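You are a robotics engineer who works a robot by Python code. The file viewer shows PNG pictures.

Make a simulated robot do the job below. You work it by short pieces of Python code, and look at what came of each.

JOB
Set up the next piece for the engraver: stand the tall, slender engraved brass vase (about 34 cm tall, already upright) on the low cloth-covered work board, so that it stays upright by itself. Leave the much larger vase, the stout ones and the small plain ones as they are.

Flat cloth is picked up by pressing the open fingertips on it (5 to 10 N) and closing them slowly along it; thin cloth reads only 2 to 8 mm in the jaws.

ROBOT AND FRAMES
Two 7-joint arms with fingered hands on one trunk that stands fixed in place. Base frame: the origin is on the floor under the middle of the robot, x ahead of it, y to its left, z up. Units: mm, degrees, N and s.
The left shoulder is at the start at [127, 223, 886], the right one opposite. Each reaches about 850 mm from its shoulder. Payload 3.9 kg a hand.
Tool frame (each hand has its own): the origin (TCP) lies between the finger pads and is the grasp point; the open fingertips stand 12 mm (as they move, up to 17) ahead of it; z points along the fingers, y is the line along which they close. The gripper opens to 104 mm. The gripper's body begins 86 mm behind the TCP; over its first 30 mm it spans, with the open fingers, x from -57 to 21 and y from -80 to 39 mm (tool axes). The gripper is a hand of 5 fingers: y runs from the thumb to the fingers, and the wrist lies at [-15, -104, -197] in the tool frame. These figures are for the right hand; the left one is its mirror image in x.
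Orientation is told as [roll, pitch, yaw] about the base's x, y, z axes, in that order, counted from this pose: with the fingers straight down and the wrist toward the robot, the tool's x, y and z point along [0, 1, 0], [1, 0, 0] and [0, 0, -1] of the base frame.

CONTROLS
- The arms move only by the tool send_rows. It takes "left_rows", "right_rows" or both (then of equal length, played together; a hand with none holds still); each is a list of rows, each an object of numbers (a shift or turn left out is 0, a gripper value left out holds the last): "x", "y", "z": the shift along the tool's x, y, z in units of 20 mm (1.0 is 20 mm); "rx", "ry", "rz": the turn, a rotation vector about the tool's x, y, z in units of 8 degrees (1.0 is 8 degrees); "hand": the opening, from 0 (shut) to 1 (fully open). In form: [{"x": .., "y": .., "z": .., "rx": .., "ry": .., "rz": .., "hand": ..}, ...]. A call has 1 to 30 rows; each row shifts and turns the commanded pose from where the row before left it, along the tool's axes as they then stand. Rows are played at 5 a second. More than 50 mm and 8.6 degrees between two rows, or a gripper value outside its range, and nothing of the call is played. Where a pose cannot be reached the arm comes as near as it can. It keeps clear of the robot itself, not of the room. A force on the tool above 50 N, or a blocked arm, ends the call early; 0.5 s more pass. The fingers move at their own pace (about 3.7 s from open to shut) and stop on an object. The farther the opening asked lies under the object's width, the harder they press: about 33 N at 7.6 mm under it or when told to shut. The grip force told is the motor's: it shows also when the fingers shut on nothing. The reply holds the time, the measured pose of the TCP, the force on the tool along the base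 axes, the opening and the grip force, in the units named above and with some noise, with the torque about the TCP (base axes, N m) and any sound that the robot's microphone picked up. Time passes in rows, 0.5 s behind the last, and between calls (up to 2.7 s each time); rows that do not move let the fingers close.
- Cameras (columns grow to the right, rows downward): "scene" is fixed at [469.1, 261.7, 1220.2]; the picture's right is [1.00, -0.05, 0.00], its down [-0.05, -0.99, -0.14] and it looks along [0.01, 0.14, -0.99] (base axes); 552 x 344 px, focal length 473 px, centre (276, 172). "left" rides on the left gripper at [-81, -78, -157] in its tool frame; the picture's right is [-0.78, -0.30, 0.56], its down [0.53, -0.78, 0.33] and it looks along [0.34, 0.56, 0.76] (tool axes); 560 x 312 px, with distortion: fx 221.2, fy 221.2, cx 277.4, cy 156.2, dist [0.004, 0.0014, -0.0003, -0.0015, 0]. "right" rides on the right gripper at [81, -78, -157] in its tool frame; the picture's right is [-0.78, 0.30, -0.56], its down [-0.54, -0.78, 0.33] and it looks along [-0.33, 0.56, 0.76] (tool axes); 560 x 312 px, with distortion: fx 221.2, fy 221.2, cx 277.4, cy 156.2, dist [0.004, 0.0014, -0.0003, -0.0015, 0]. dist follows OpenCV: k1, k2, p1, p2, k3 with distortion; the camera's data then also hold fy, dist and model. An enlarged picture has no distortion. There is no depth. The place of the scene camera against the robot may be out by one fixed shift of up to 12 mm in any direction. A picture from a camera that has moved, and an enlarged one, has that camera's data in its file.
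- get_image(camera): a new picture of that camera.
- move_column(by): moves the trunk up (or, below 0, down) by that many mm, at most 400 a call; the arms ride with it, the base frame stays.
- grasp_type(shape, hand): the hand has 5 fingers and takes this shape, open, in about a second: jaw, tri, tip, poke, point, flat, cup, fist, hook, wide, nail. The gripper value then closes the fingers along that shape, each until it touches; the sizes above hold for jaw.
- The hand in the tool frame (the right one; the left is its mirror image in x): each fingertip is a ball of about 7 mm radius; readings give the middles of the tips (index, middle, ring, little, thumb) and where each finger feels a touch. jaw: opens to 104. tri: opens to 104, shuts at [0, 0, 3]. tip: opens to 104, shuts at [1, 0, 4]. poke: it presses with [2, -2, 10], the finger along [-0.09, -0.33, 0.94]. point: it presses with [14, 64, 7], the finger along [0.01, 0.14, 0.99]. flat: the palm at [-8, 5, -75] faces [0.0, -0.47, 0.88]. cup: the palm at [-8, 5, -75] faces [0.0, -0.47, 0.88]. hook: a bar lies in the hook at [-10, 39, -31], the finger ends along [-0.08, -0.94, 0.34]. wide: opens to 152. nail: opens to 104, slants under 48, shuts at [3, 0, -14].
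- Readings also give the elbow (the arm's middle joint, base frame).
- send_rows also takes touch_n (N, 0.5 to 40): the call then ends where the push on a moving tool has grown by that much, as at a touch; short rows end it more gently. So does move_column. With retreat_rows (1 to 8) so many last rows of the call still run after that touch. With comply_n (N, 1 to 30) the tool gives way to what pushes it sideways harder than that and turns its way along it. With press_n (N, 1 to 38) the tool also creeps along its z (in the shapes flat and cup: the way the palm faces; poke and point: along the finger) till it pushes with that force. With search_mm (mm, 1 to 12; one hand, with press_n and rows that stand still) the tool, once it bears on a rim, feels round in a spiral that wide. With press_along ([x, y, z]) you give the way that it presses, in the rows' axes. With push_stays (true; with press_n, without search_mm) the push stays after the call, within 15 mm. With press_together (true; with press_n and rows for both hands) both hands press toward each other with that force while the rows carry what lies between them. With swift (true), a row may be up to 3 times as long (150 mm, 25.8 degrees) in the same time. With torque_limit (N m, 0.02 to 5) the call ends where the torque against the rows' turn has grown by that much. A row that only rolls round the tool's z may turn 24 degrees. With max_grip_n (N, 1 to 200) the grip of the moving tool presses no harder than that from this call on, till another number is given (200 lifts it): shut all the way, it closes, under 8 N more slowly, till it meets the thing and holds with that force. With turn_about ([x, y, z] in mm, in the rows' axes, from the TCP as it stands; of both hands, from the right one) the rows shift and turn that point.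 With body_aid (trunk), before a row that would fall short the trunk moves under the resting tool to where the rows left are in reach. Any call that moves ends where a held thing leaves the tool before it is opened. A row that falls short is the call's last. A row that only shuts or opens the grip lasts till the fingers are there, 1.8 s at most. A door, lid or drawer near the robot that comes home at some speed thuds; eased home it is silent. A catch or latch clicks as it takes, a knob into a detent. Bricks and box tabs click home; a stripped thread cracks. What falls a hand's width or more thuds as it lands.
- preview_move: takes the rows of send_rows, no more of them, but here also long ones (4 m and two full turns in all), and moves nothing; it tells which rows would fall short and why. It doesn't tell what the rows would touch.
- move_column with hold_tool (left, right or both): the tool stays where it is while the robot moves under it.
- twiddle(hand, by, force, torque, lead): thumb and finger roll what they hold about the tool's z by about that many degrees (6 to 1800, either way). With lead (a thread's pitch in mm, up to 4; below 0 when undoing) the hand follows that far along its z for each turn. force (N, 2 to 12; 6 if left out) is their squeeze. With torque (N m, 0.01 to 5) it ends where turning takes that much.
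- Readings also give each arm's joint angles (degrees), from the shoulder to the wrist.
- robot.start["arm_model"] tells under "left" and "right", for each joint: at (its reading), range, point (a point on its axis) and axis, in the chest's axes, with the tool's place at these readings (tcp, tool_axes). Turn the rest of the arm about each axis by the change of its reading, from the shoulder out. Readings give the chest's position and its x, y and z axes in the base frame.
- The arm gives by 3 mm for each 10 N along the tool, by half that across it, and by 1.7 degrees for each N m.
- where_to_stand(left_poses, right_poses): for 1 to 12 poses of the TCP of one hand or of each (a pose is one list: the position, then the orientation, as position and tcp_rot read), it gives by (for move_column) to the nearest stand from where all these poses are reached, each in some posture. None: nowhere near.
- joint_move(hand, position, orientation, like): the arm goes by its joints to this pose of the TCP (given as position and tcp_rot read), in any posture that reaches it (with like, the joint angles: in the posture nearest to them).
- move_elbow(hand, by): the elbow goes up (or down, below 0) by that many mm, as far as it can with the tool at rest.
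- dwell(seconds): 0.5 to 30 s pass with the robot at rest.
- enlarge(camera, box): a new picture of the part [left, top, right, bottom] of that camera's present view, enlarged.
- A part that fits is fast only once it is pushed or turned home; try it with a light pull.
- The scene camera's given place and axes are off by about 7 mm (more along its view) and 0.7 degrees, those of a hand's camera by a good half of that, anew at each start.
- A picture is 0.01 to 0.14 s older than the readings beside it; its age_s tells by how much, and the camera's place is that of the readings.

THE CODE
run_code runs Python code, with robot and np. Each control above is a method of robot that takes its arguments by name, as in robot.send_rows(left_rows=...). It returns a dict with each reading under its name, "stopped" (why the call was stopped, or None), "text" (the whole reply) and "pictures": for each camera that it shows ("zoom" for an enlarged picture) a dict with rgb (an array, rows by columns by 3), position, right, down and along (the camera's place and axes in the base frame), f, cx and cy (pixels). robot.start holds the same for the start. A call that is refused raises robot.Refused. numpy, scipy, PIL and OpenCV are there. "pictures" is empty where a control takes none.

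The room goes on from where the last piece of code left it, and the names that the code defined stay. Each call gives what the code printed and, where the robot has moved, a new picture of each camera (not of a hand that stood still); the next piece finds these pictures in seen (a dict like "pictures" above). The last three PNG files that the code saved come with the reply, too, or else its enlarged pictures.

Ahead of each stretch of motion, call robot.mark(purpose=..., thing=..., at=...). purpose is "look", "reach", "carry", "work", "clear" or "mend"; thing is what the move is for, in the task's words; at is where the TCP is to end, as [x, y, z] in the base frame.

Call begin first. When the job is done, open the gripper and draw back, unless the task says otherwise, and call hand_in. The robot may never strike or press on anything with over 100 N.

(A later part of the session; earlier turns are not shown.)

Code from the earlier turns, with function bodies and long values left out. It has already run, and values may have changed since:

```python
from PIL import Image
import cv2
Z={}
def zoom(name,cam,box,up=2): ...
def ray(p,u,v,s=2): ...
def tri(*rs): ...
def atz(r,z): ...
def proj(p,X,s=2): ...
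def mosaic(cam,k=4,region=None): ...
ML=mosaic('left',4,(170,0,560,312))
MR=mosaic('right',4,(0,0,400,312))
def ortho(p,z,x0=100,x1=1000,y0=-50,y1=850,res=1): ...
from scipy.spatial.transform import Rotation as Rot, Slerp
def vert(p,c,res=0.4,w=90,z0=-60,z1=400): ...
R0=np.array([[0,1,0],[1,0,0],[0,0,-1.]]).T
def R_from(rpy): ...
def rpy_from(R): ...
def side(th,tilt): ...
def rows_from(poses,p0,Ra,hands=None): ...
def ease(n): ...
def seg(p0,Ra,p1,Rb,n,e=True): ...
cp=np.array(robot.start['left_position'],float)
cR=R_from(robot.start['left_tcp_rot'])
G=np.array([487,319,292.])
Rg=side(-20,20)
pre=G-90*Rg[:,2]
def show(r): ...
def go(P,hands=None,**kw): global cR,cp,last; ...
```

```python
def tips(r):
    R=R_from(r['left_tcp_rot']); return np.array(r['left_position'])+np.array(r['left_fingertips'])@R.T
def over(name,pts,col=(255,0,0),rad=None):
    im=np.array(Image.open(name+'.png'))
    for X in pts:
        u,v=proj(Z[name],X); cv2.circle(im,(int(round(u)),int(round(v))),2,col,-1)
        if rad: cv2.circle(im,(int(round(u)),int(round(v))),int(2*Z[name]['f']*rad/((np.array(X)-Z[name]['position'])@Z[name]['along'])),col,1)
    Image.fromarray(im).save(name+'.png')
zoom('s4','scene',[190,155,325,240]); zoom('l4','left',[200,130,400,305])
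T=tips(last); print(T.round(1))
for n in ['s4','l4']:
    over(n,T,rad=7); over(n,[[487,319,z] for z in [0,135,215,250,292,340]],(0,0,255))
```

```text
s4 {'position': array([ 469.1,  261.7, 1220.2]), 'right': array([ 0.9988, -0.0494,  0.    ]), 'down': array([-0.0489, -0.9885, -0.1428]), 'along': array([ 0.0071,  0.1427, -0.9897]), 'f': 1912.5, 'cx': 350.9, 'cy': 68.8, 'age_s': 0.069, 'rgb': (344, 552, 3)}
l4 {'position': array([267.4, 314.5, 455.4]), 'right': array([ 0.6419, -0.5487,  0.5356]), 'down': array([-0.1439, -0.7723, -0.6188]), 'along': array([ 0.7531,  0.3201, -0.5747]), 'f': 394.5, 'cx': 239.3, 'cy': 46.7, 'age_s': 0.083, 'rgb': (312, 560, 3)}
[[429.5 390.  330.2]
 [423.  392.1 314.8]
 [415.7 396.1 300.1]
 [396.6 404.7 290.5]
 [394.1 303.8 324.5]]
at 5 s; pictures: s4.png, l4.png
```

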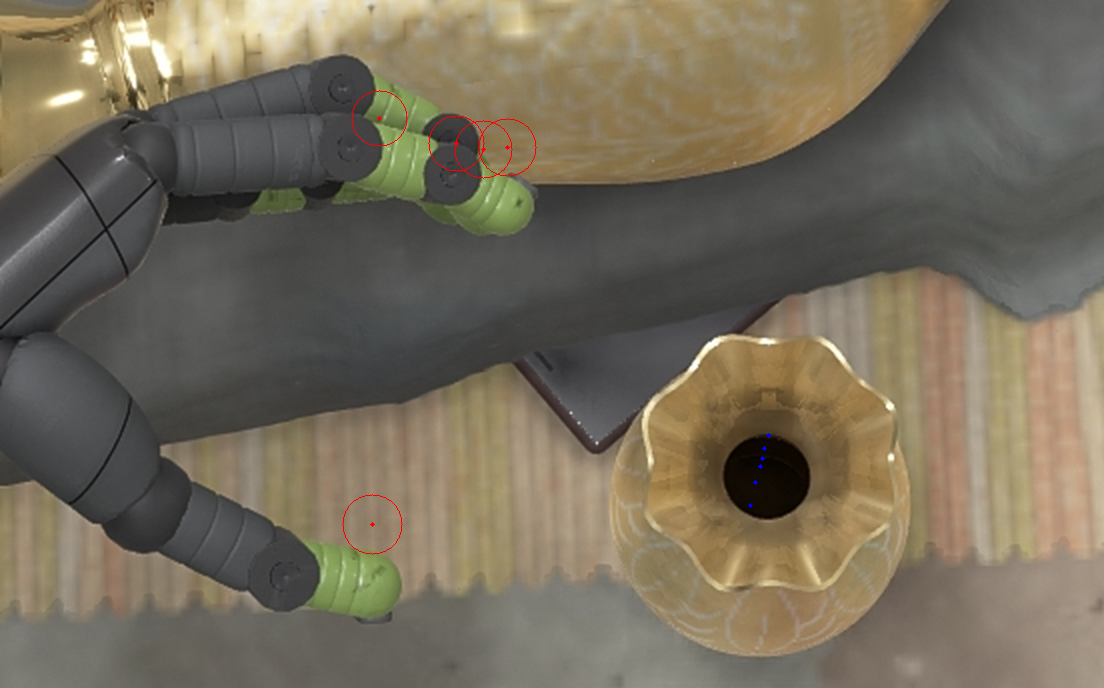

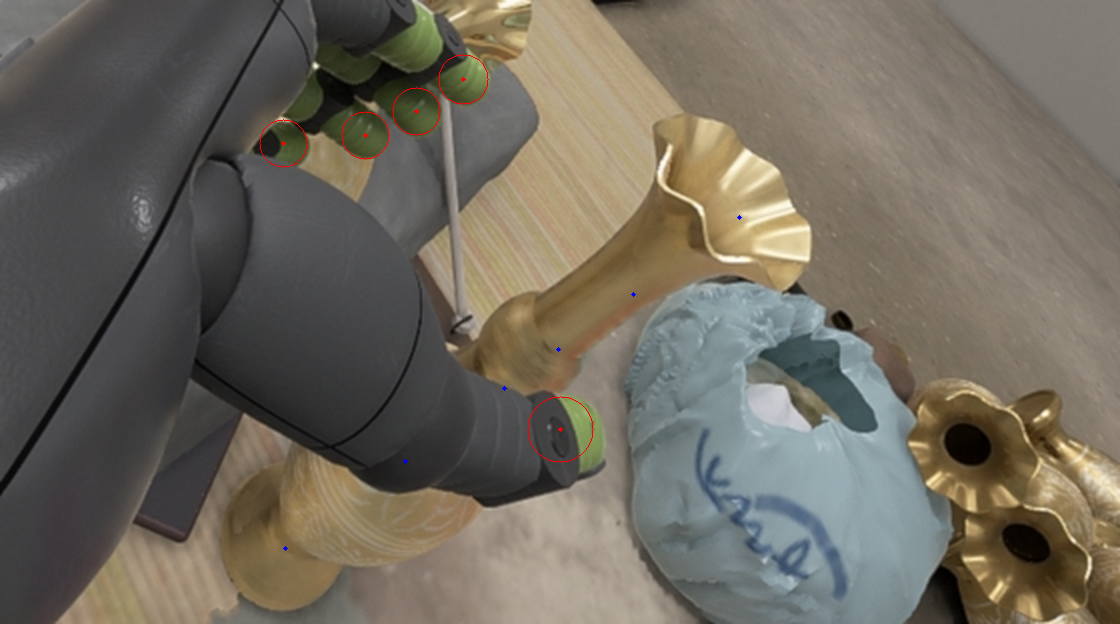

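```python
G=np.array([487.5,325.2,288.])
robot.mark(purpose='reach',thing='tall slender engraved brass vase',at=[float(a) for a in G])
r=go(seg(cp,cR,G,Rg,9),hands=0.75-0.2*ease(9))
zoom('s5','scene',[235,170,325,240]); zoom('l5','left',[200,110,400,290])
T=tips(last); print(T.round(1))
for n in ['s5','l5']:
    over(n,T,rad=7); over(n,[[*last['left_position'][:2],z] for z in [0,135,215,250,292,340]],(0,0,255))
```

```text
stopped: None
t: 7.5
left_position: [486.9, 325.9, 287.5]
left_tcp_rot: [-69.9, 0.0, 70.1]
left_contact_force: [0.1, 0.7, 0.3]
left_torque: [-0.01, 0.02, 0.01]
left_gripper_width: 57.6
left_finger_force: 0.0
left_shape: jaw
left_fingertips: [[-6.3, 35.7, 3.9], [10.1, 35.8, 4.4], [27.6, 36.2, 0.0], [43.5, 38.1, -11.9], [-0.1, -36.6, 3.4]]
left_joint angles: [10.9, 12.6, -8.7, 60.1, 51.7, 33.5, 50.6]
left_elbow: [68.9, 291.6, 570.5]
left joints allow a turn about the tool's z of: [40.0, -20.0]
trunk travel left (down, up): [-42.0, 349.0]
chest position: [90.9, 0.5, 901.6]
chest axes: [[0.9095, -0.0005, -0.4156], [0.0, 1.0, -0.0012], [0.4156, 0.0011, 0.9095]]
cmd [487.5 325.2 288. ] [-70.   0.  70.]
s5 {'position': array([ 469.1,  261.7, 1220.2]), 'right': array([ 0.9988, -0.0494,  0.    ]), 'down': array([-0.0489, -0.9885, -0.1428]), 'along': array([ 0.0071,  0.1427, -0.9897]), 'f': 2322.3, 'cx': 256.3, 'cy': 9.8, 'age_s': 0.072, 'rgb': (344, 552, 3)}
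l5 {'position': array([346.8, 292.6, 419.7]), 'right': array([ 0.6422, -0.5472,  0.5368]), 'down': array([-0.1438, -0.7738, -0.6168]), 'along': array([ 0.7529,  0.319 , -0.5757]), 'f': 383.6, 'cx': 240.5, 'cy': 80.0, 'age_s': 0.086, 'rgb': (312, 560, 3)}
[[504.5 357.5 292.1]
 [499.7 359.3 276.5]
 [490.3 363.2 261.6]
 [475.3 370.6 250.7]
 [477.5 290.4 286.4]]
at 8 s; pictures: scene, left, s5.png, l5.png
```

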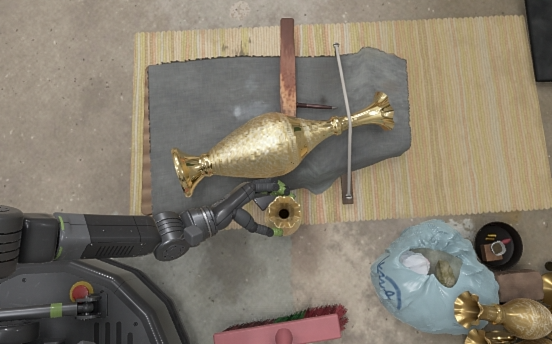

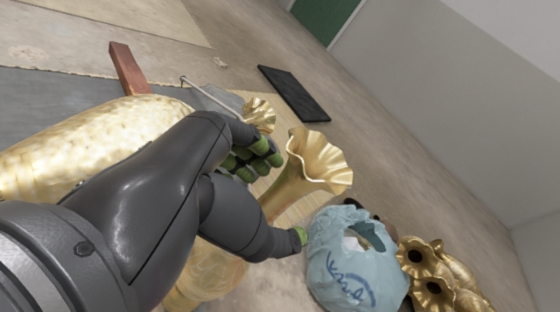

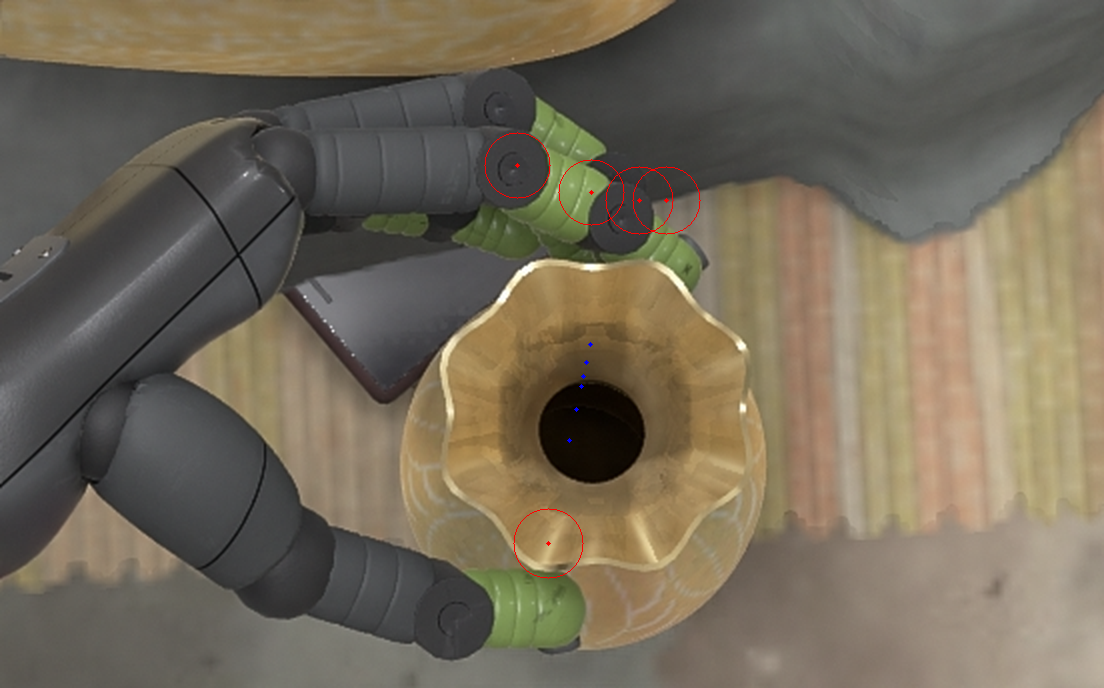

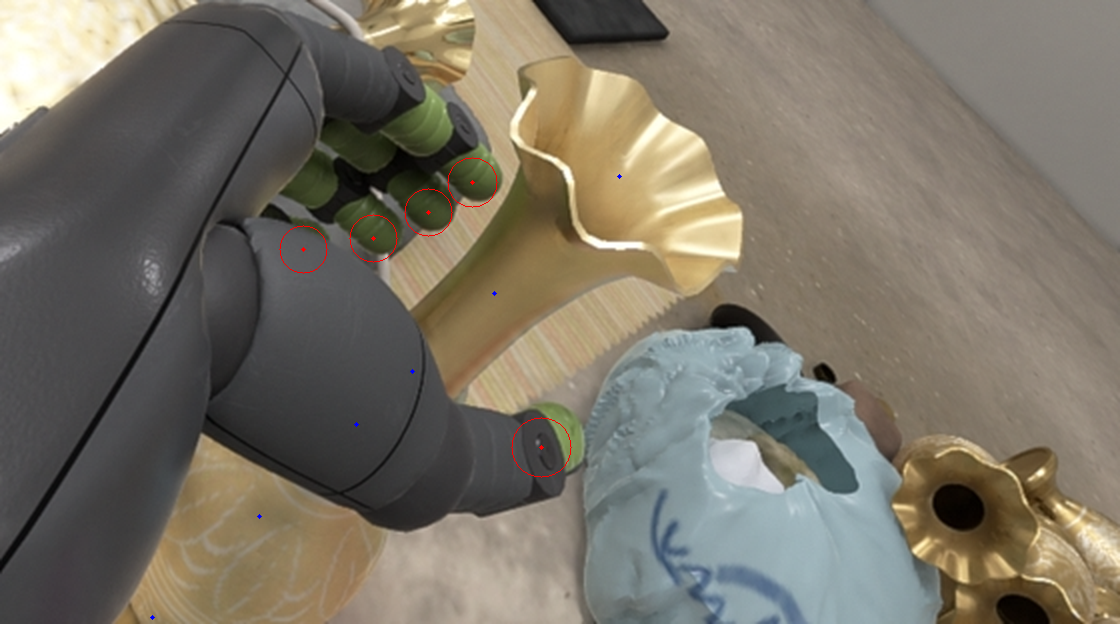

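```python
r=go([(cp,cR)],hands=[0.0])
zoom('s6','scene',[235,170,325,240]); zoom('l6','left',[150,110,400,312]);
```

```text
stopped: None
t: 9.8
left_position: [487.2, 326.2, 289.6]
left_tcp_rot: [-69.6, -0.4, 70.1]
left_contact_force: [0.0, 0.2, 0.7]
left_mean force: [0.06, 0.33, 0.13]
left_torque: [0.21, 0.02, -0.01]
left_gripper_width: 14.0
left_finger_force: 33.4
left_shape: jaw
left_fingertips: [[-4.8, 16.0, 5.6], [12.0, 16.3, 3.5], [27.8, 12.7, -0.9], [43.4, 10.6, -12.4], [-0.3, -18.8, 3.2]]
left_touch: [[-5.2, 11.7, 4.1], [11.7, 12.3, 4.2], [27.7, 8.6, 2.9], -, [0.3, -15.2, 2.2]]
left_joint angles: [10.9, 12.6, -8.7, 60.0, 51.6, 33.6, 50.4]
left_elbow: [69.3, 292.6, 568.1]
left joints allow a turn about the tool's z of: [40.0, -20.0]
trunk travel left (down, up): [-42.0, 349.0]
chest position: [90.9, 0.5, 901.7]
chest axes: [[0.9096, -0.0004, -0.4156], [0.0, 1.0, -0.0012], [0.4156, 0.0011, 0.9096]]
cmd [487.5 325.2 288. ] [-70.   0.  70.]
s6 {'position': array([ 469.1,  261.7, 1220.2]), 'right': array([ 0.9988, -0.0494,  0.    ]), 'down': array([-0.0489, -0.9885, -0.1428]), 'along': array([ 0.0071,  0.1427, -0.9897]), 'f': 2322.3, 'cx': 256.3, 'cy': 9.8, 'age_s': 0.083, 'rgb': (344, 552, 3)}
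l6 {'position': array([347.7, 291.4, 418.5]), 'right': array([ 0.6427, -0.5527,  0.5305]), 'down': array([-0.1471, -0.7686, -0.6226]), 'along': array([ 0.7519,  0.322 , -0.5752]), 'f': 342.0, 'cx': 283.1, 'cy': 71.3, 'age_s': 0.097, 'rgb': (312, 560, 3)}
at 10 s; pictures: scene, left, s6.png, l6.png
```

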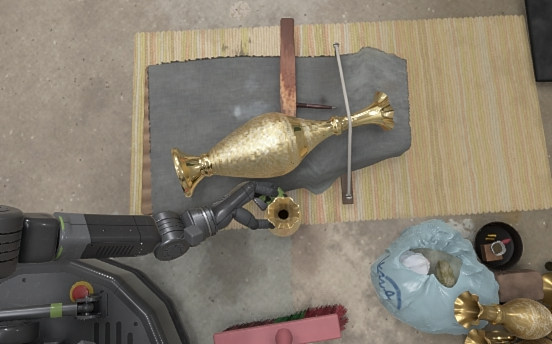

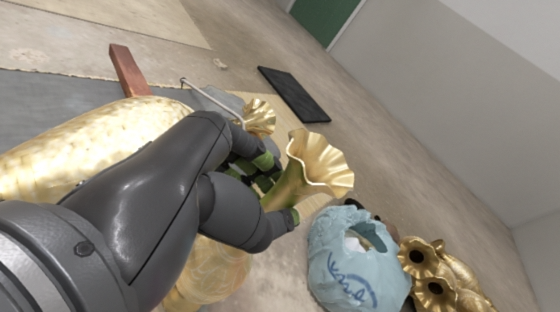

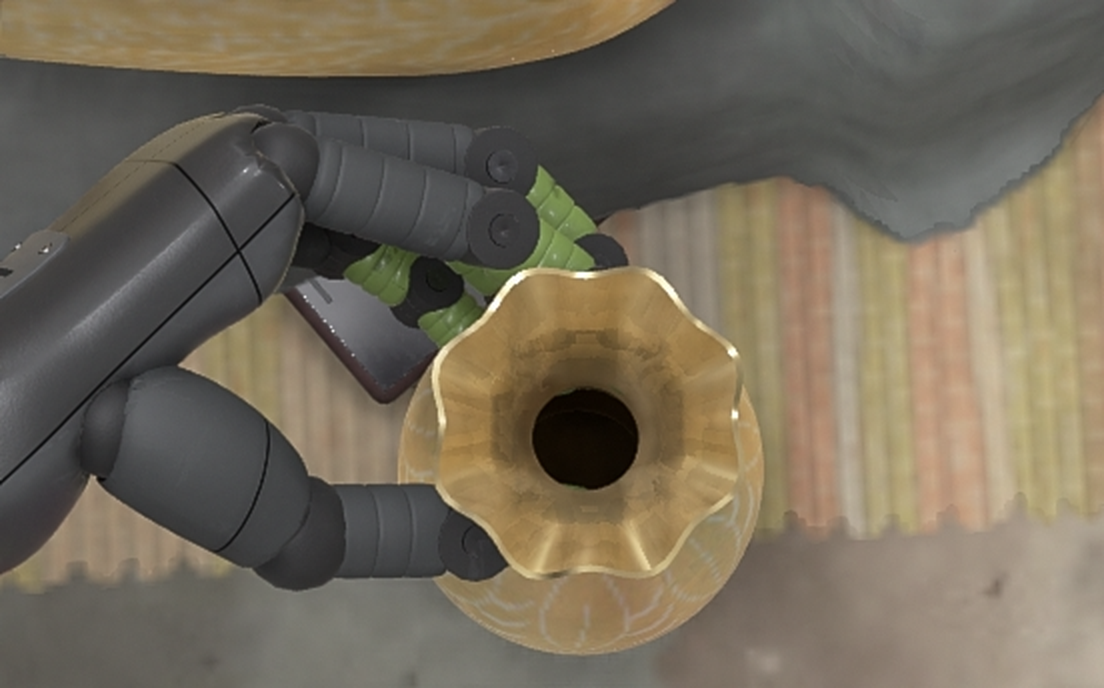

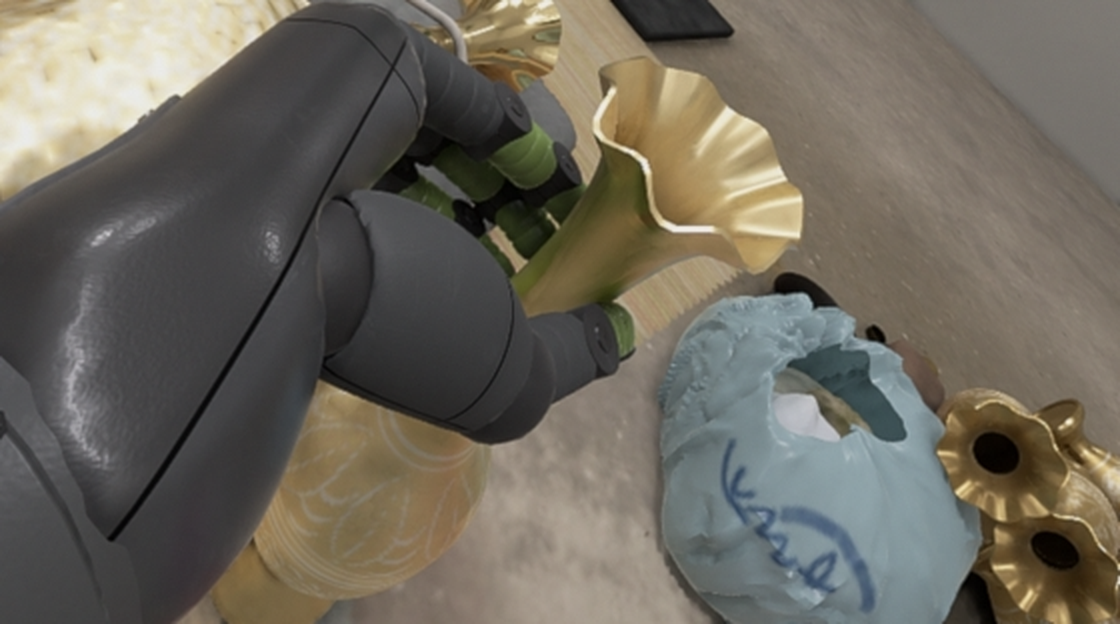

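```python
robot.mark(purpose='carry',thing='tall slender engraved brass vase',at=[320.,625.,370.])
r=go(seg(cp,cR,cp+[0,0,50],cR,6))
zoom('s7','scene',[235,170,325,250]); zoom('l7','left',[150,110,400,312]);
```

```text
stopped: None
t: 11.4
left_position: [488.0, 326.4, 339.5]
left_tcp_rot: [-69.8, -0.2, 70.0]
left_contact_force: [0.0, -0.7, -3.9]
left_torque: [0.1, 0.09, -0.01]
left_gripper_width: 13.5
left_finger_force: 33.0
left_shape: jaw
left_fingertips: [[-7.8, 15.0, 5.3], [12.0, 16.3, 3.5], [28.1, 11.8, -0.3], [43.4, 10.6, -12.4], [-1.1, -18.2, 3.1]]
left_touch: [[-6.0, 11.8, 2.5], [11.4, 11.9, 4.4], [24.2, 9.9, 5.3], -, [0.7, -14.5, 2.3]]
left_joint angles: [3.8, 9.8, -0.2, 77.3, 55.5, 23.0, 39.7]
left_elbow: [30.9, 281.7, 578.5]
left joints allow a turn about the tool's z of: [240.0, -10.0]
trunk travel left (down, up): [-42.0, 349.0]
chest position: [91.2, 0.6, 901.6]
chest axes: [[0.9094, -0.0006, -0.4159], [0.0, 1.0, -0.0014], [0.4159, 0.0013, 0.9094]]
cmd [487.5 325.2 338. ] [-70.   0.  70.]
s7 {'position': array([ 469.1,  261.7, 1220.2]), 'right': array([ 0.9988, -0.0494,  0.    ]), 'down': array([-0.0489, -0.9885, -0.1428]), 'along': array([ 0.0071,  0.1427, -0.9897]), 'f': 2032.0, 'cx': 258.8, 'cy': 8.6, 'age_s': 0.09, 'rgb': (344, 552, 3)}
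l7 {'position': array([347.8, 292.5, 469.4]), 'right': array([ 0.6416, -0.5498,  0.5348]), 'down': array([-0.1447, -0.7715, -0.6195]), 'along': array([ 0.7532,  0.3201, -0.5746]), 'f': 342.0, 'cx': 283.1, 'cy': 71.3, 'age_s': 0.071, 'rgb': (312, 560, 3)}
at 11 s; pictures: scene, left, s7.png, l7.png
```

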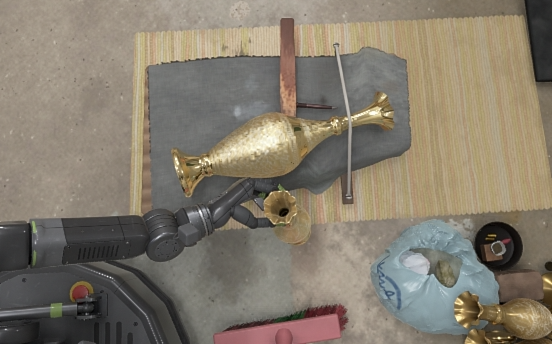

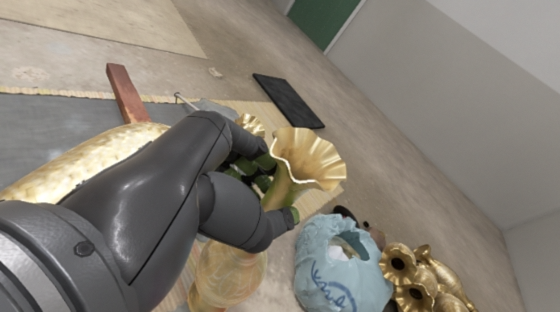

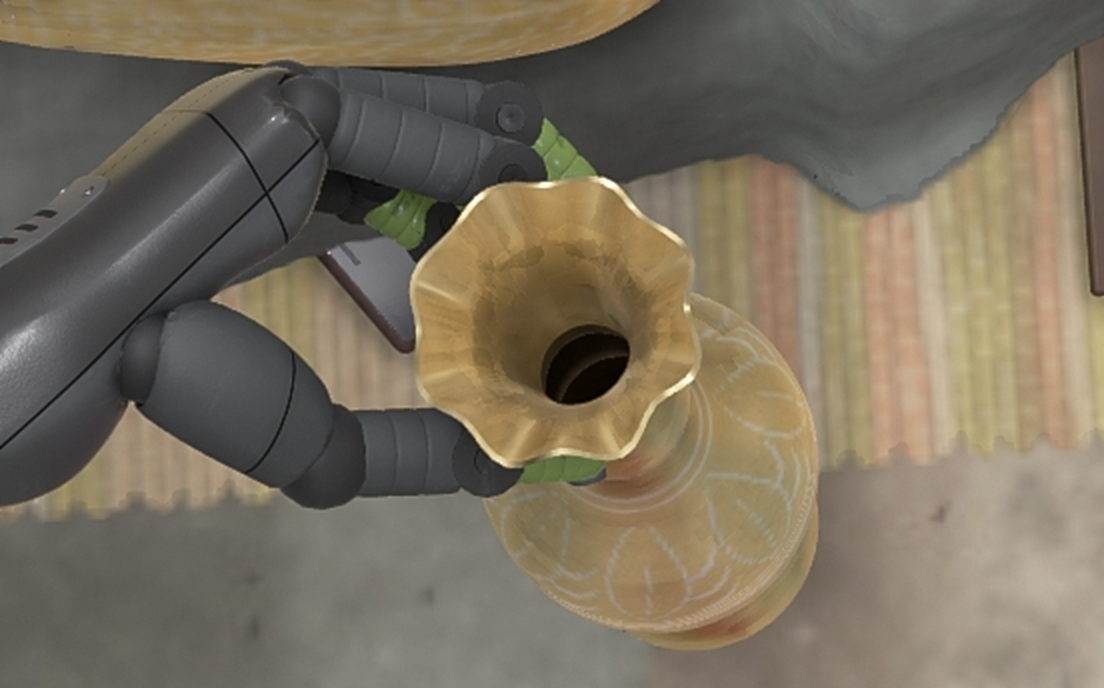

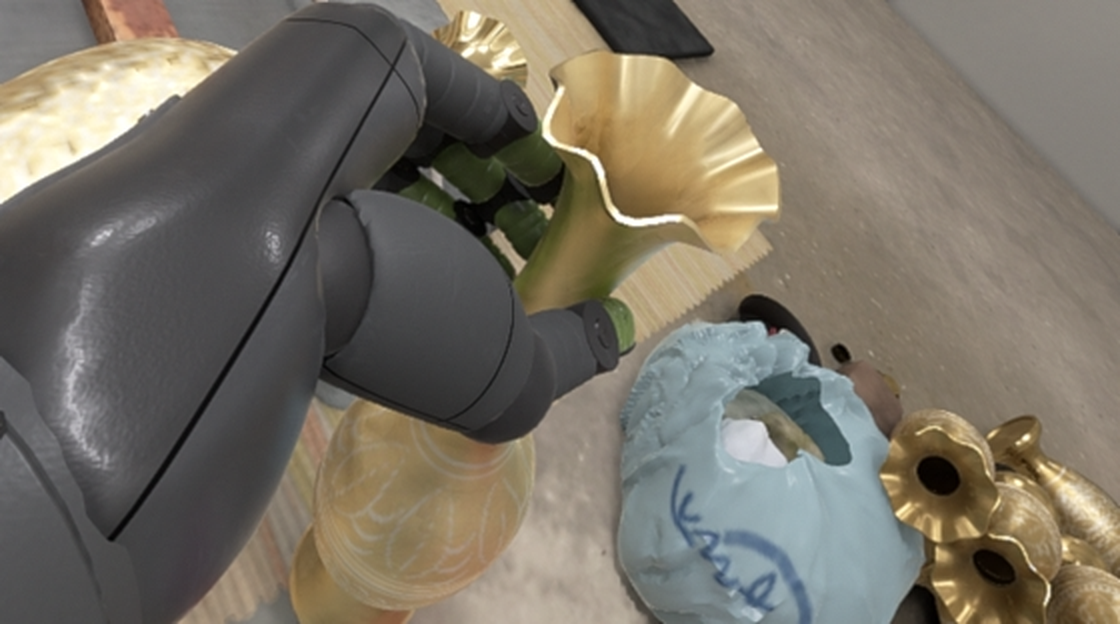

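```python
m0=atz(ray(Z['s5'],595,415),340); b0=atz(ray(Z['s5'],584,468),130); print(m0,b0)
m=atz(ray(Z['s7'],555,322),389); b=atz(ray(Z['s7'],650,462),182); f=atz(ray(Z['s7'],692,524),58); print(m,b,f)
ax=(m-b)-(m0-b0)*[1,1,0]; ax/=np.linalg.norm(ax); print(ax,np.degrees(np.arccos(ax[2])))
ax2=(m-f)/np.linalg.norm(m-f); print(ax2)
off=np.array([0,13.5,0])
over('l7',[m+off-ax*s for s in [0,50,110,205,335]],(0,0,255))
over('l7',[m+off-ax*210],rad=42.5);over('l7',[m+off-ax*335],rad=35)
def align(a):
    w=np.cross(a,[0,0,1.]); return Rot.from_rotvec(w/np.linalg.norm(w)*np.arccos(a[2])).as_matrix()
Ru=align(ax)@cR
print(Ru.round(3))
def carry_path(p0,Ra,Ru,p1,yaw,top,n=30):
    # up, over the large vase, a little down; rounded corners
    from scipy.interpolate import BSpline
    p0=np.array(p0,float);p1=np.array(p1,float)
    C=np.array([p0,[*p0[:2],top-110],[*p0[:2],top],[*((p0+p1)/2)[:2],top+10],[*p1[:2],top],[*p1[:2],top-90],p1])
    k=2; kn=np.r_[[0]*k,np.linspace(0,1,len(C)-k+1),[1]*k]
    Q=BSpline(kn,C,k)(np.linspace(0,1,600)); s=np.r_[0,np.cumsum(np.linalg.norm(np.diff(Q,axis=0),axis=1))]; s/=s[-1]
    sl=Slerp([0,1],Rot.from_matrix([Ra,Ru])); sm=lambda x:(lambda x:x*x*(3-2*x))(np.clip(x,0,1))
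    return [(np.array([np.interp(a,s,Q[:,i]) for i in range(3)]),Rot.from_euler('z',yaw*sm((a-.1)/.8),degrees=True).as_matrix()@sl(sm(a/.5)).as_matrix()) for a in ease(n)]
P=carry_path(cp,cR,Ru,[320,628,420],45,585)
at=cR.T@ax
for p,R in P: print(p.round(),(p-289*R@at).round())
rows=rows_from(P,cp,cR); print(max(np.linalg.norm([r['x'],r['y'],r['z']])*20 for r in rows))
print(robot.preview_move(left_rows=rows)['text'])
P2=P[1::2]+seg(P[-1][0],P[-1][1],[320,628,345],P[-1][1],3,False)
print(robot.preview_move(left_rows=rows_from(P2,cp,cR))['text'])
```

```text
[487.2 312.5 340. ] [488.3 312.3 130. ]
[479.5 318.4 389. ] [504.4 295.8 182. ] [519.6 281.8  58. ]
[-0.11356896  0.10688843  0.98776361] 8.972388573744052
[-0.11955055  0.10911596  0.98681375]
[[-0.425  0.346  0.836]
 [ 0.215  0.936 -0.278]
 [-0.879  0.062 -0.472]]
[488. 325. 340.] [520. 294.  54.]
[488. 325. 346.] [520. 294.  60.]
[488. 325. 355.] [520. 295.  70.]
[488. 325. 369.] [520. 295.  83.]
[488. 325. 386.] [519. 296. 100.]
[487. 325. 406.] [517. 297. 120.]
[488. 325. 430.] [515. 299. 143.]
[488. 325. 456.] [512. 303. 169.]
[488. 325. 485.] [509. 306. 197.]
[488. 325. 516.] [505. 311. 228.]
[486. 328. 549.] [499. 318. 261.]
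[475. 348. 575.] [484. 342. 286.]
[459. 377. 587.] [463. 375. 298.]
[441. 409. 591.] [442. 409. 302.]
[423. 442. 592.] [423. 442. 303.]
[405. 475. 592.] [405. 475. 303.]
[387. 507. 592.] [387. 507. 303.]
[370. 538. 591.] [370. 538. 302.]
[353. 569. 588.] [353. 569. 299.]
[337. 597. 581.] [337. 597. 292.]
[324. 620. 565.] [324. 620. 276.]
[320. 628. 538.] [320. 628. 249.]
[320. 628. 512.] [320. 628. 223.]
[320. 628. 488.] [320. 628. 199.]
[320. 628. 468.] [320. 628. 179.]
[320. 628. 451.] [320. 628. 162.]
[320. 628. 437.] [320. 628. 148.]
[320. 628. 428.] [320. 628. 139.]
[320. 628. 422.] [320. 628. 133.]
[320. 628. 420.] [320. 628. 131.]
37.28231293865469
every row is in reach
left fingertips at the last pose, as now bent (base frame): [[320.0, 645.0, 427.0], [311.0, 642.0, 411.0], [301.0, 634.0, 399.0], [286.0, 627.0, 390.0], [330.0, 613.0, 420.0]]
every row is in reach
left fingertips at the last pose, as now bent (base frame): [[320.0, 645.0, 351.0], [310.0, 642.0, 335.0], [301.0, 634.0, 323.0], [286.0, 627.0, 315.0], [330.0, 613.0, 345.0]]
at 11 s; pictures: scene, l7.png
```

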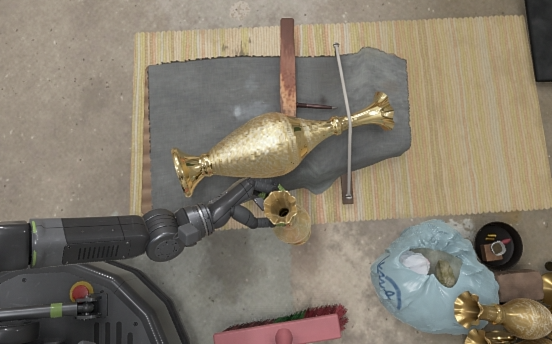

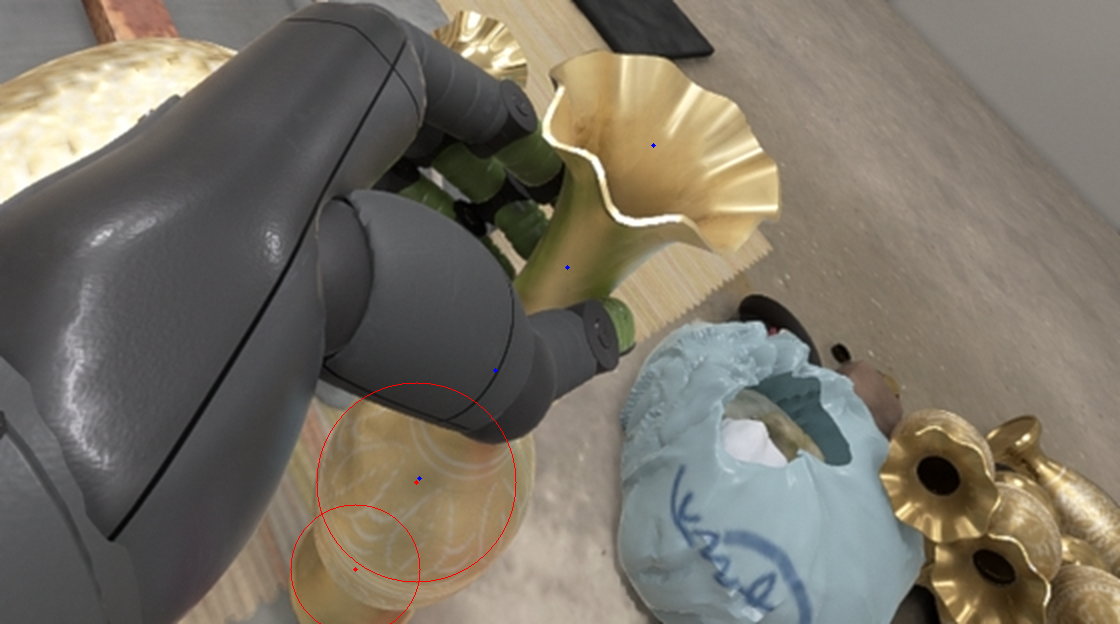

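```python
robot.mark(purpose='carry',thing='tall slender engraved brass vase',at=[320.,628.,420.])
r=go(P)
zoom('s8','scene',[120,0,280,100]); zoom('l8','left',[150,110,400,312]);
```

```text
stopped: None
t: 18.6
left_position: [321.8, 628.1, 421.2]
left_tcp_rot: [-61.8, -3.4, 114.5]
left_contact_force: [0.5, -0.8, -4.1]
left_torque: [0.11, -0.24, -0.04]
left_gripper_width: 0.6
left_finger_force: 32.9
left_shape: jaw
left_fingertips: [[-5.6, 2.0, 2.9], [11.6, 0.4, -0.3], [25.7, -5.0, -2.7], [43.5, 4.2, -13.6], [0.3, -2.4, 0.3]]
left_touch: [[-10.6, 16.8, -47.6], -, -, [46.3, 5.4, -21.5], [-2.2, -15.3, -39.2]]
left_joint angles: [-14.3, 21.9, 21.3, 94.8, 126.3, 43.0, -5.3]
left_elbow: [-51.4, 353.5, 635.6]
left joints allow a turn about the tool's z of: [240.0, -30.0]
trunk travel left (down, up): [-42.0, 349.0]
chest position: [90.5, 2.8, 900.9]
chest axes: [[0.9088, -0.001, -0.4173], [0.0, 1.0, -0.0023], [0.4173, 0.0021, 0.9088]]
cmd [320. 628. 420.] [-61.7  -3.5 114.7]
s8 {'position': array([ 469.1,  261.7, 1220.2]), 'right': array([ 0.9988, -0.0494,  0.    ]), 'down': array([-0.0489, -0.9885, -0.1428]), 'along': array([ 0.0071,  0.1427, -0.9897]), 'f': 1625.6, 'cx': 537.4, 'cy': 591.7, 'age_s': 0.077, 'rgb': (344, 552, 3)}
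l8 {'position': array([263.8, 507.2, 562.8]), 'right': array([0.9132, 0.0634, 0.4026]), 'down': array([ 0.3425, -0.6547, -0.6739]), 'along': array([ 0.2208,  0.7533, -0.6196]), 'f': 342.0, 'cx': 283.1, 'cy': 71.3, 'age_s': 0.091, 'rgb': (312, 560, 3)}
at 19 s; pictures: scene, left, s8.png, l8.png
```

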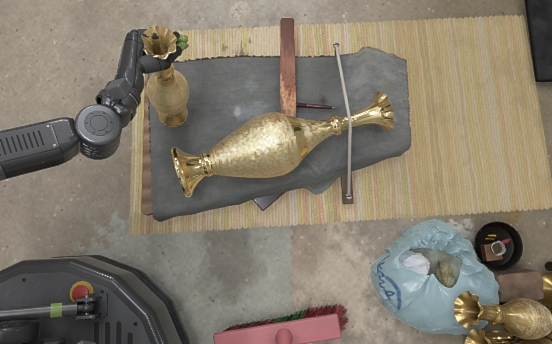

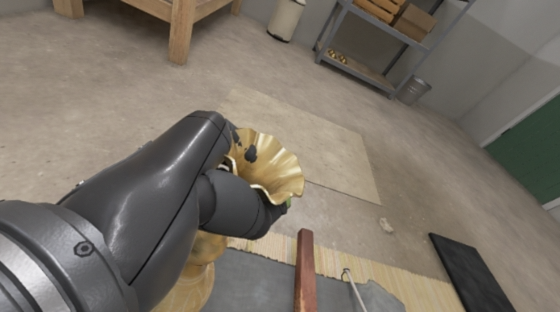

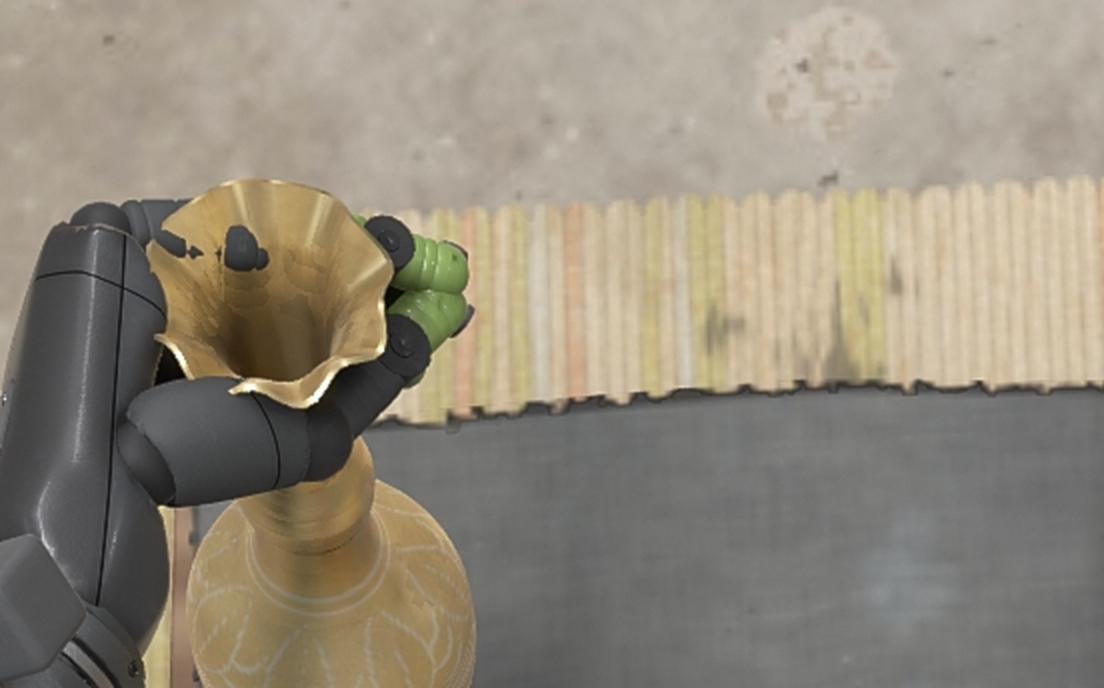

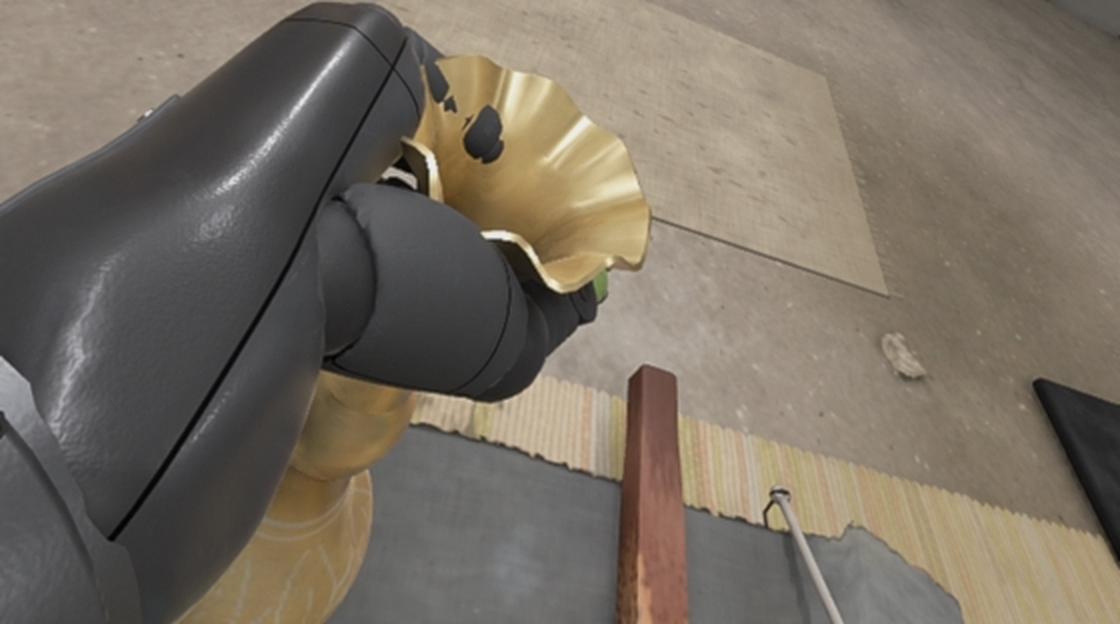

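```python
zoom('s9','scene',[135,20,205,80]); zoom('s10','scene',[135,65,205,135]); zoom('l9','left',[140,215,260,312]);
```

```text
s9 {'position': array([ 469.1,  261.7, 1220.2]), 'right': array([ 0.9988, -0.0494,  0.    ]), 'down': array([-0.0489, -0.9885, -0.1428]), 'along': array([ 0.0071,  0.1427, -0.9897]), 'f': 2709.4, 'cx': 883.7, 'cy': 871.5, 'age_s': 0.077, 'rgb': (344, 552, 3)}
s10 {'position': array([ 469.1,  261.7, 1220.2]), 'right': array([ 0.9988, -0.0494,  0.    ]), 'down': array([-0.0489, -0.9885, -0.1428]), 'along': array([ 0.0071,  0.1427, -0.9897]), 'f': 2322.3, 'cx': 796.9, 'cy': 525.8, 'age_s': 0.077, 'rgb': (344, 552, 3)}
l9 {'position': array([263.8, 507.2, 562.8]), 'right': array([0.9132, 0.0634, 0.4026]), 'down': array([ 0.3425, -0.6547, -0.6739]), 'along': array([ 0.2208,  0.7533, -0.6196]), 'f': 712.0, 'cx': 527.6, 'cy': -188.6, 'age_s': 0.091, 'rgb': (312, 560, 3)}
at 19 s; pictures: s9.png, s10.png, l9.png
```

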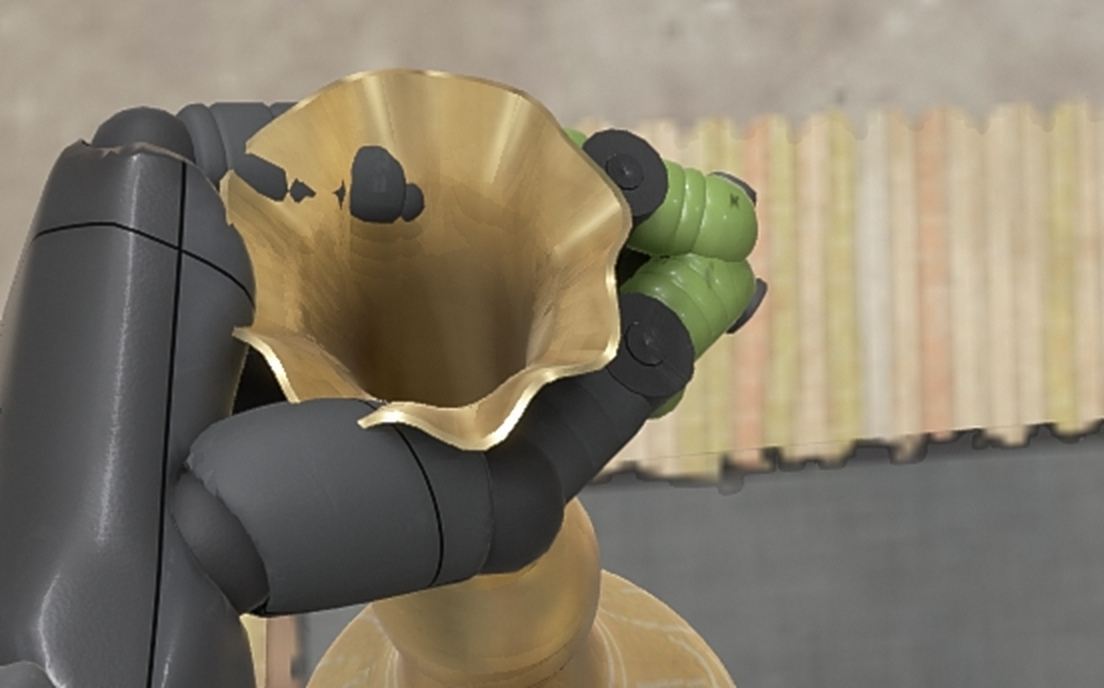

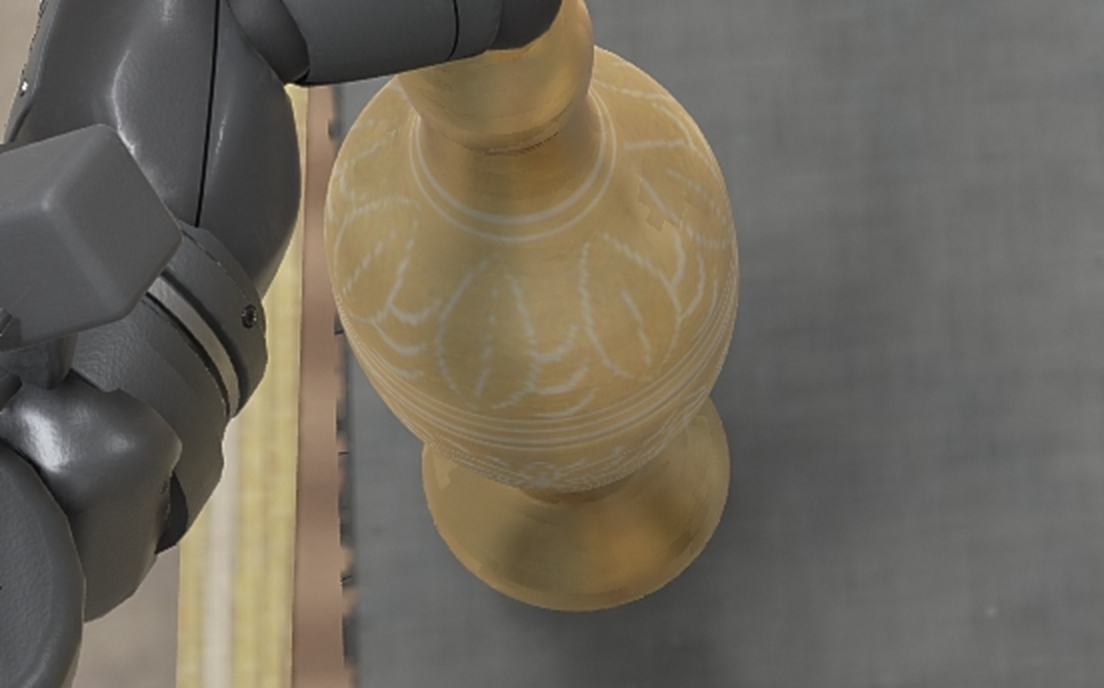

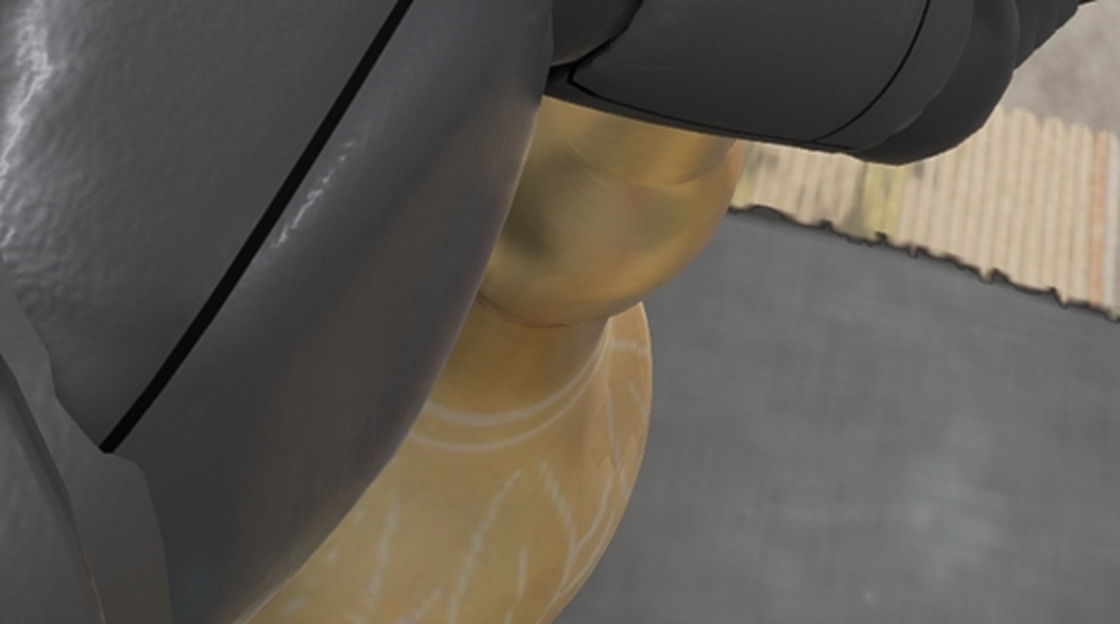

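```python
zoom('r9','right',[0,0,560,312]); zoom('s11','scene',[120,10,440,250]);
```

```text
r9 {'position': array([218.8, 133.9, 550.7]), 'right': array([ 0.2959, -0.7753,  0.5581]), 'down': array([-0.7765, -0.5354, -0.3321]), 'along': array([ 0.5563, -0.3351, -0.7605]), 'f': 221.6, 'cx': 276.2, 'cy': 156.0, 'age_s': 0.098, 'rgb': (312, 560, 3)}
s11 {'position': array([ 469.1,  261.7, 1220.2]), 'right': array([ 0.9988, -0.0494,  0.    ]), 'down': array([-0.0489, -0.9885, -0.1428]), 'along': array([ 0.0071,  0.1427, -0.9897]), 'f': 677.3, 'cx': 270.3, 'cy': 232.2, 'age_s': 0.077, 'rgb': (344, 552, 3)}
at 19 s; pictures: r9.png, s11.png
```

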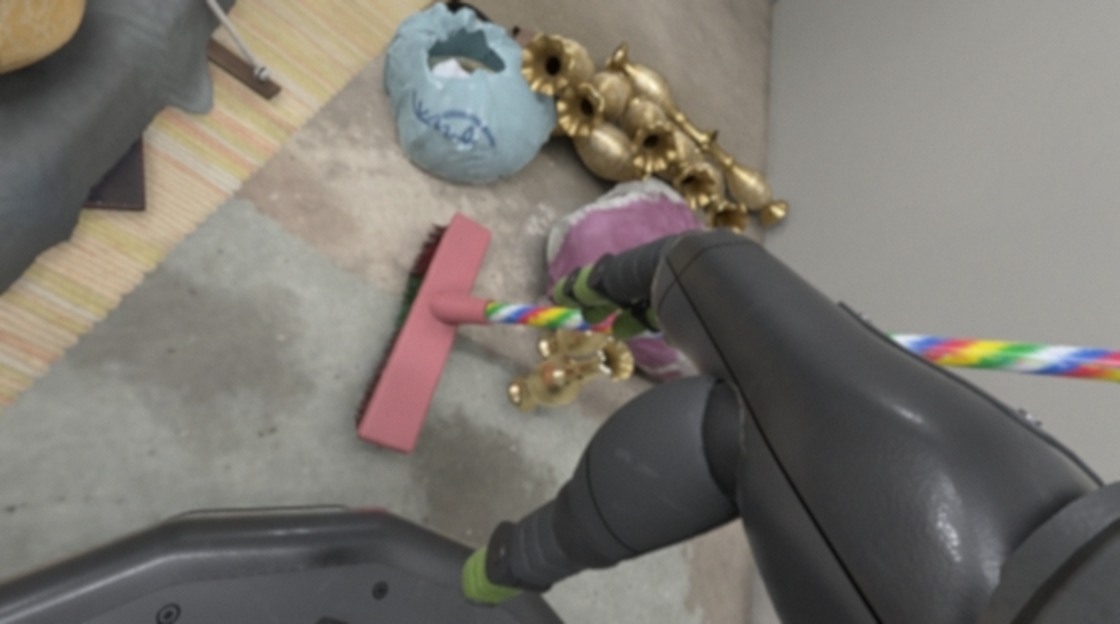

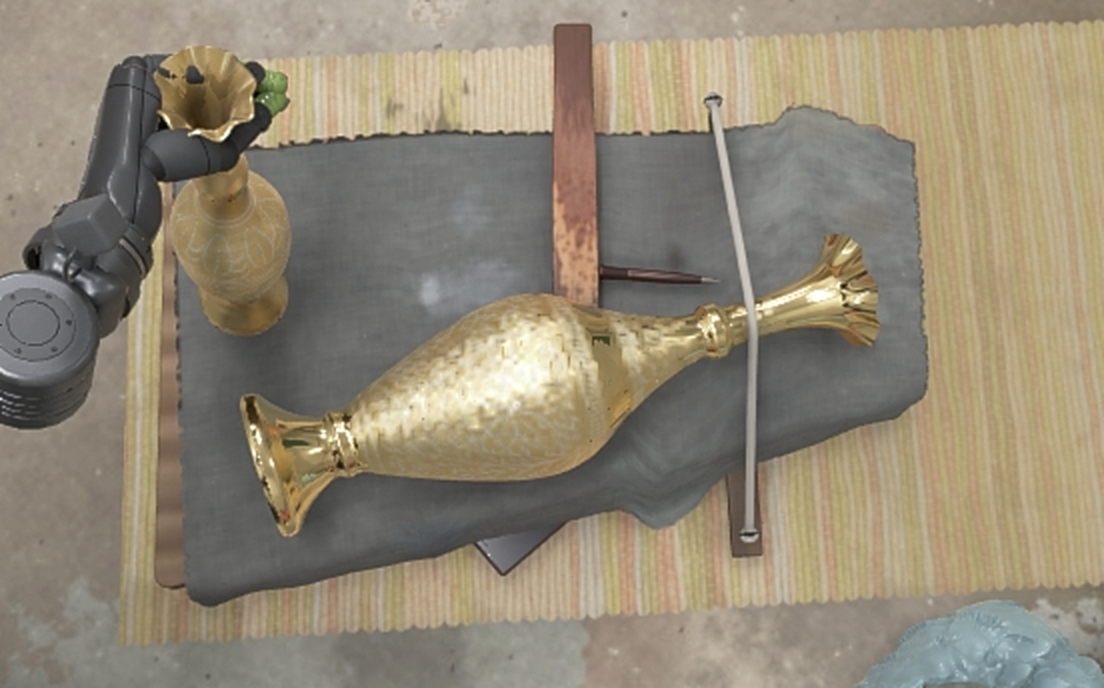

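```python
from scipy.optimize import least_squares
T9=tips(last)
obs=[('s4',[429.5,390,330.2],(504,207)),('s4',[394.1,303.8,324.5],(371,586)),('s5',[477.5,290.4,286.4],(549,609)),('s9',T9[0],(712,220)),('s9',T9[4],(712,288))]
for n,X,uv in obs: print(n,np.array(X)-atz(ray(Z[n],*uv),X[2]))
def corr(p,q):
    p=dict(p); R=Rot.from_rotvec(q[3:6],degrees=True).as_matrix()
    p['position']=p['position']+q[:3]
    for k in ['right','down','along']: p[k]=R@p[k]
    return p
qs=least_squares(lambda q:np.r_[np.concatenate([(proj(corr(Z[n],q),X)-uv)/6 for n,X,uv in obs]),q[:3]/8,q[3:]/.5],np.zeros(6)).x; print(qs.round(2))
S=lambda n:corr(Z[n],qs)
print('mouth',tri(ray(S('s9'),425,252),ray(Z['l8'],522,168)))
print('mouth0',tri(ray(S('s5'),595,415),ray(Z['l5'],625,175)))
print('white',tri(ray(S('s1'),429,291),ray(Z['l2'],313,256)))
def circ_res(cam,pts,c,a,r):
    out=[]
    for uv in pts:
        o,d=ray(cam,*uv); X=o+d*((c-o)@a)/(d@a); out.append(np.linalg.norm(X-c)-r)
    return np.array(out)
foot=[(422,465),(428,505),(450,548),(490,585),(540,606),(590,611),(640,599),(690,564),(720,518),(730,470),(722,420)]
ring=[(410,140),(418,185),(445,218),(480,236),(520,240),(560,229),(595,200),(615,155),(612,115)]
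ringL=[(412,437),(445,448),(480,450),(520,443),(560,424),(590,392),(607,355)]
for z in [90,100,110,120,130]: print(z,atz(ray(S('s10'),576,463),z), 308/2/2322.3*((atz(ray(S('s10'),576,463),z)-S('s10')['position'])@S('s10')['along']))
def res(q):
    c=q[:3]; a=np.array([q[3],q[4],1]);a/=np.linalg.norm(a)
    m=c+a*q[5]; rg=c+a*q[6]
    return np.r_[circ_res(S('s10'),foot,c,a,q[8]),circ_res(S('s10'),ring,rg,a,q[7]),circ_res(Z['l9'],ringL,rg,a,q[7])/2,(proj(S('s9'),m)-[425,252])/8,(proj(Z['l8'],m)-[522,168])/8,(q[5]-334)/4]
s=least_squares(res,[250,570,110,.15,.15,335,190,21,35]); print(s.x.round(3),s.fun.round(1))
```

```text
s4 [ 1.3 14.   0. ]
s4 [ 0.8 14.3  0. ]
s5 [ 0.4 13.   0. ]
s9 [ 2.29342545  9.78159477 -0.02275998]
s9 [ 0.39510769 13.09270793 -0.04777666]
[-0.29  8.2  -5.26  0.35 -0.05 -0.05]
mouth (array([289.6, 613.2, 464.3]), [0.6, 0.6])
mouth0 (array([487.6, 325.5, 340.9]), [0.2, 0.2])
white (array([390. , 596.8,  72.4]), [2.8, 2.8])
90 [231.6 600.4  90. ] 76.8947356021385
100 [233.7 597.4 100. ] 76.21057383350339
110 [235.8 594.5 110. ] 75.52739806759848
120 [238.  591.6 120. ] 74.84427628170981
130 [240.1 588.6 130. ] 74.1601145130747
[2.41993e+02 5.85217e+02 1.37841e+02 1.46000e-01 8.00000e-02 3.33072e+02
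 1.83300e+02 2.05000e+01 3.59990e+01] [ 0.2 -0.  -0.1 -0.2 -0.1  0.2  0.2 -0.1 -0.2 -0.1  0.2 -0.3  0.   0.1
  0.1 -0.1 -0.3 -0.6 -0.3  0.2  0.5  0.4  0.4  0.4  0.5  0.3 -0.  -0.6
  0.2  0.6  0.2 -0.2]
at 19 s; pictures: none, as the robot has not moved
```

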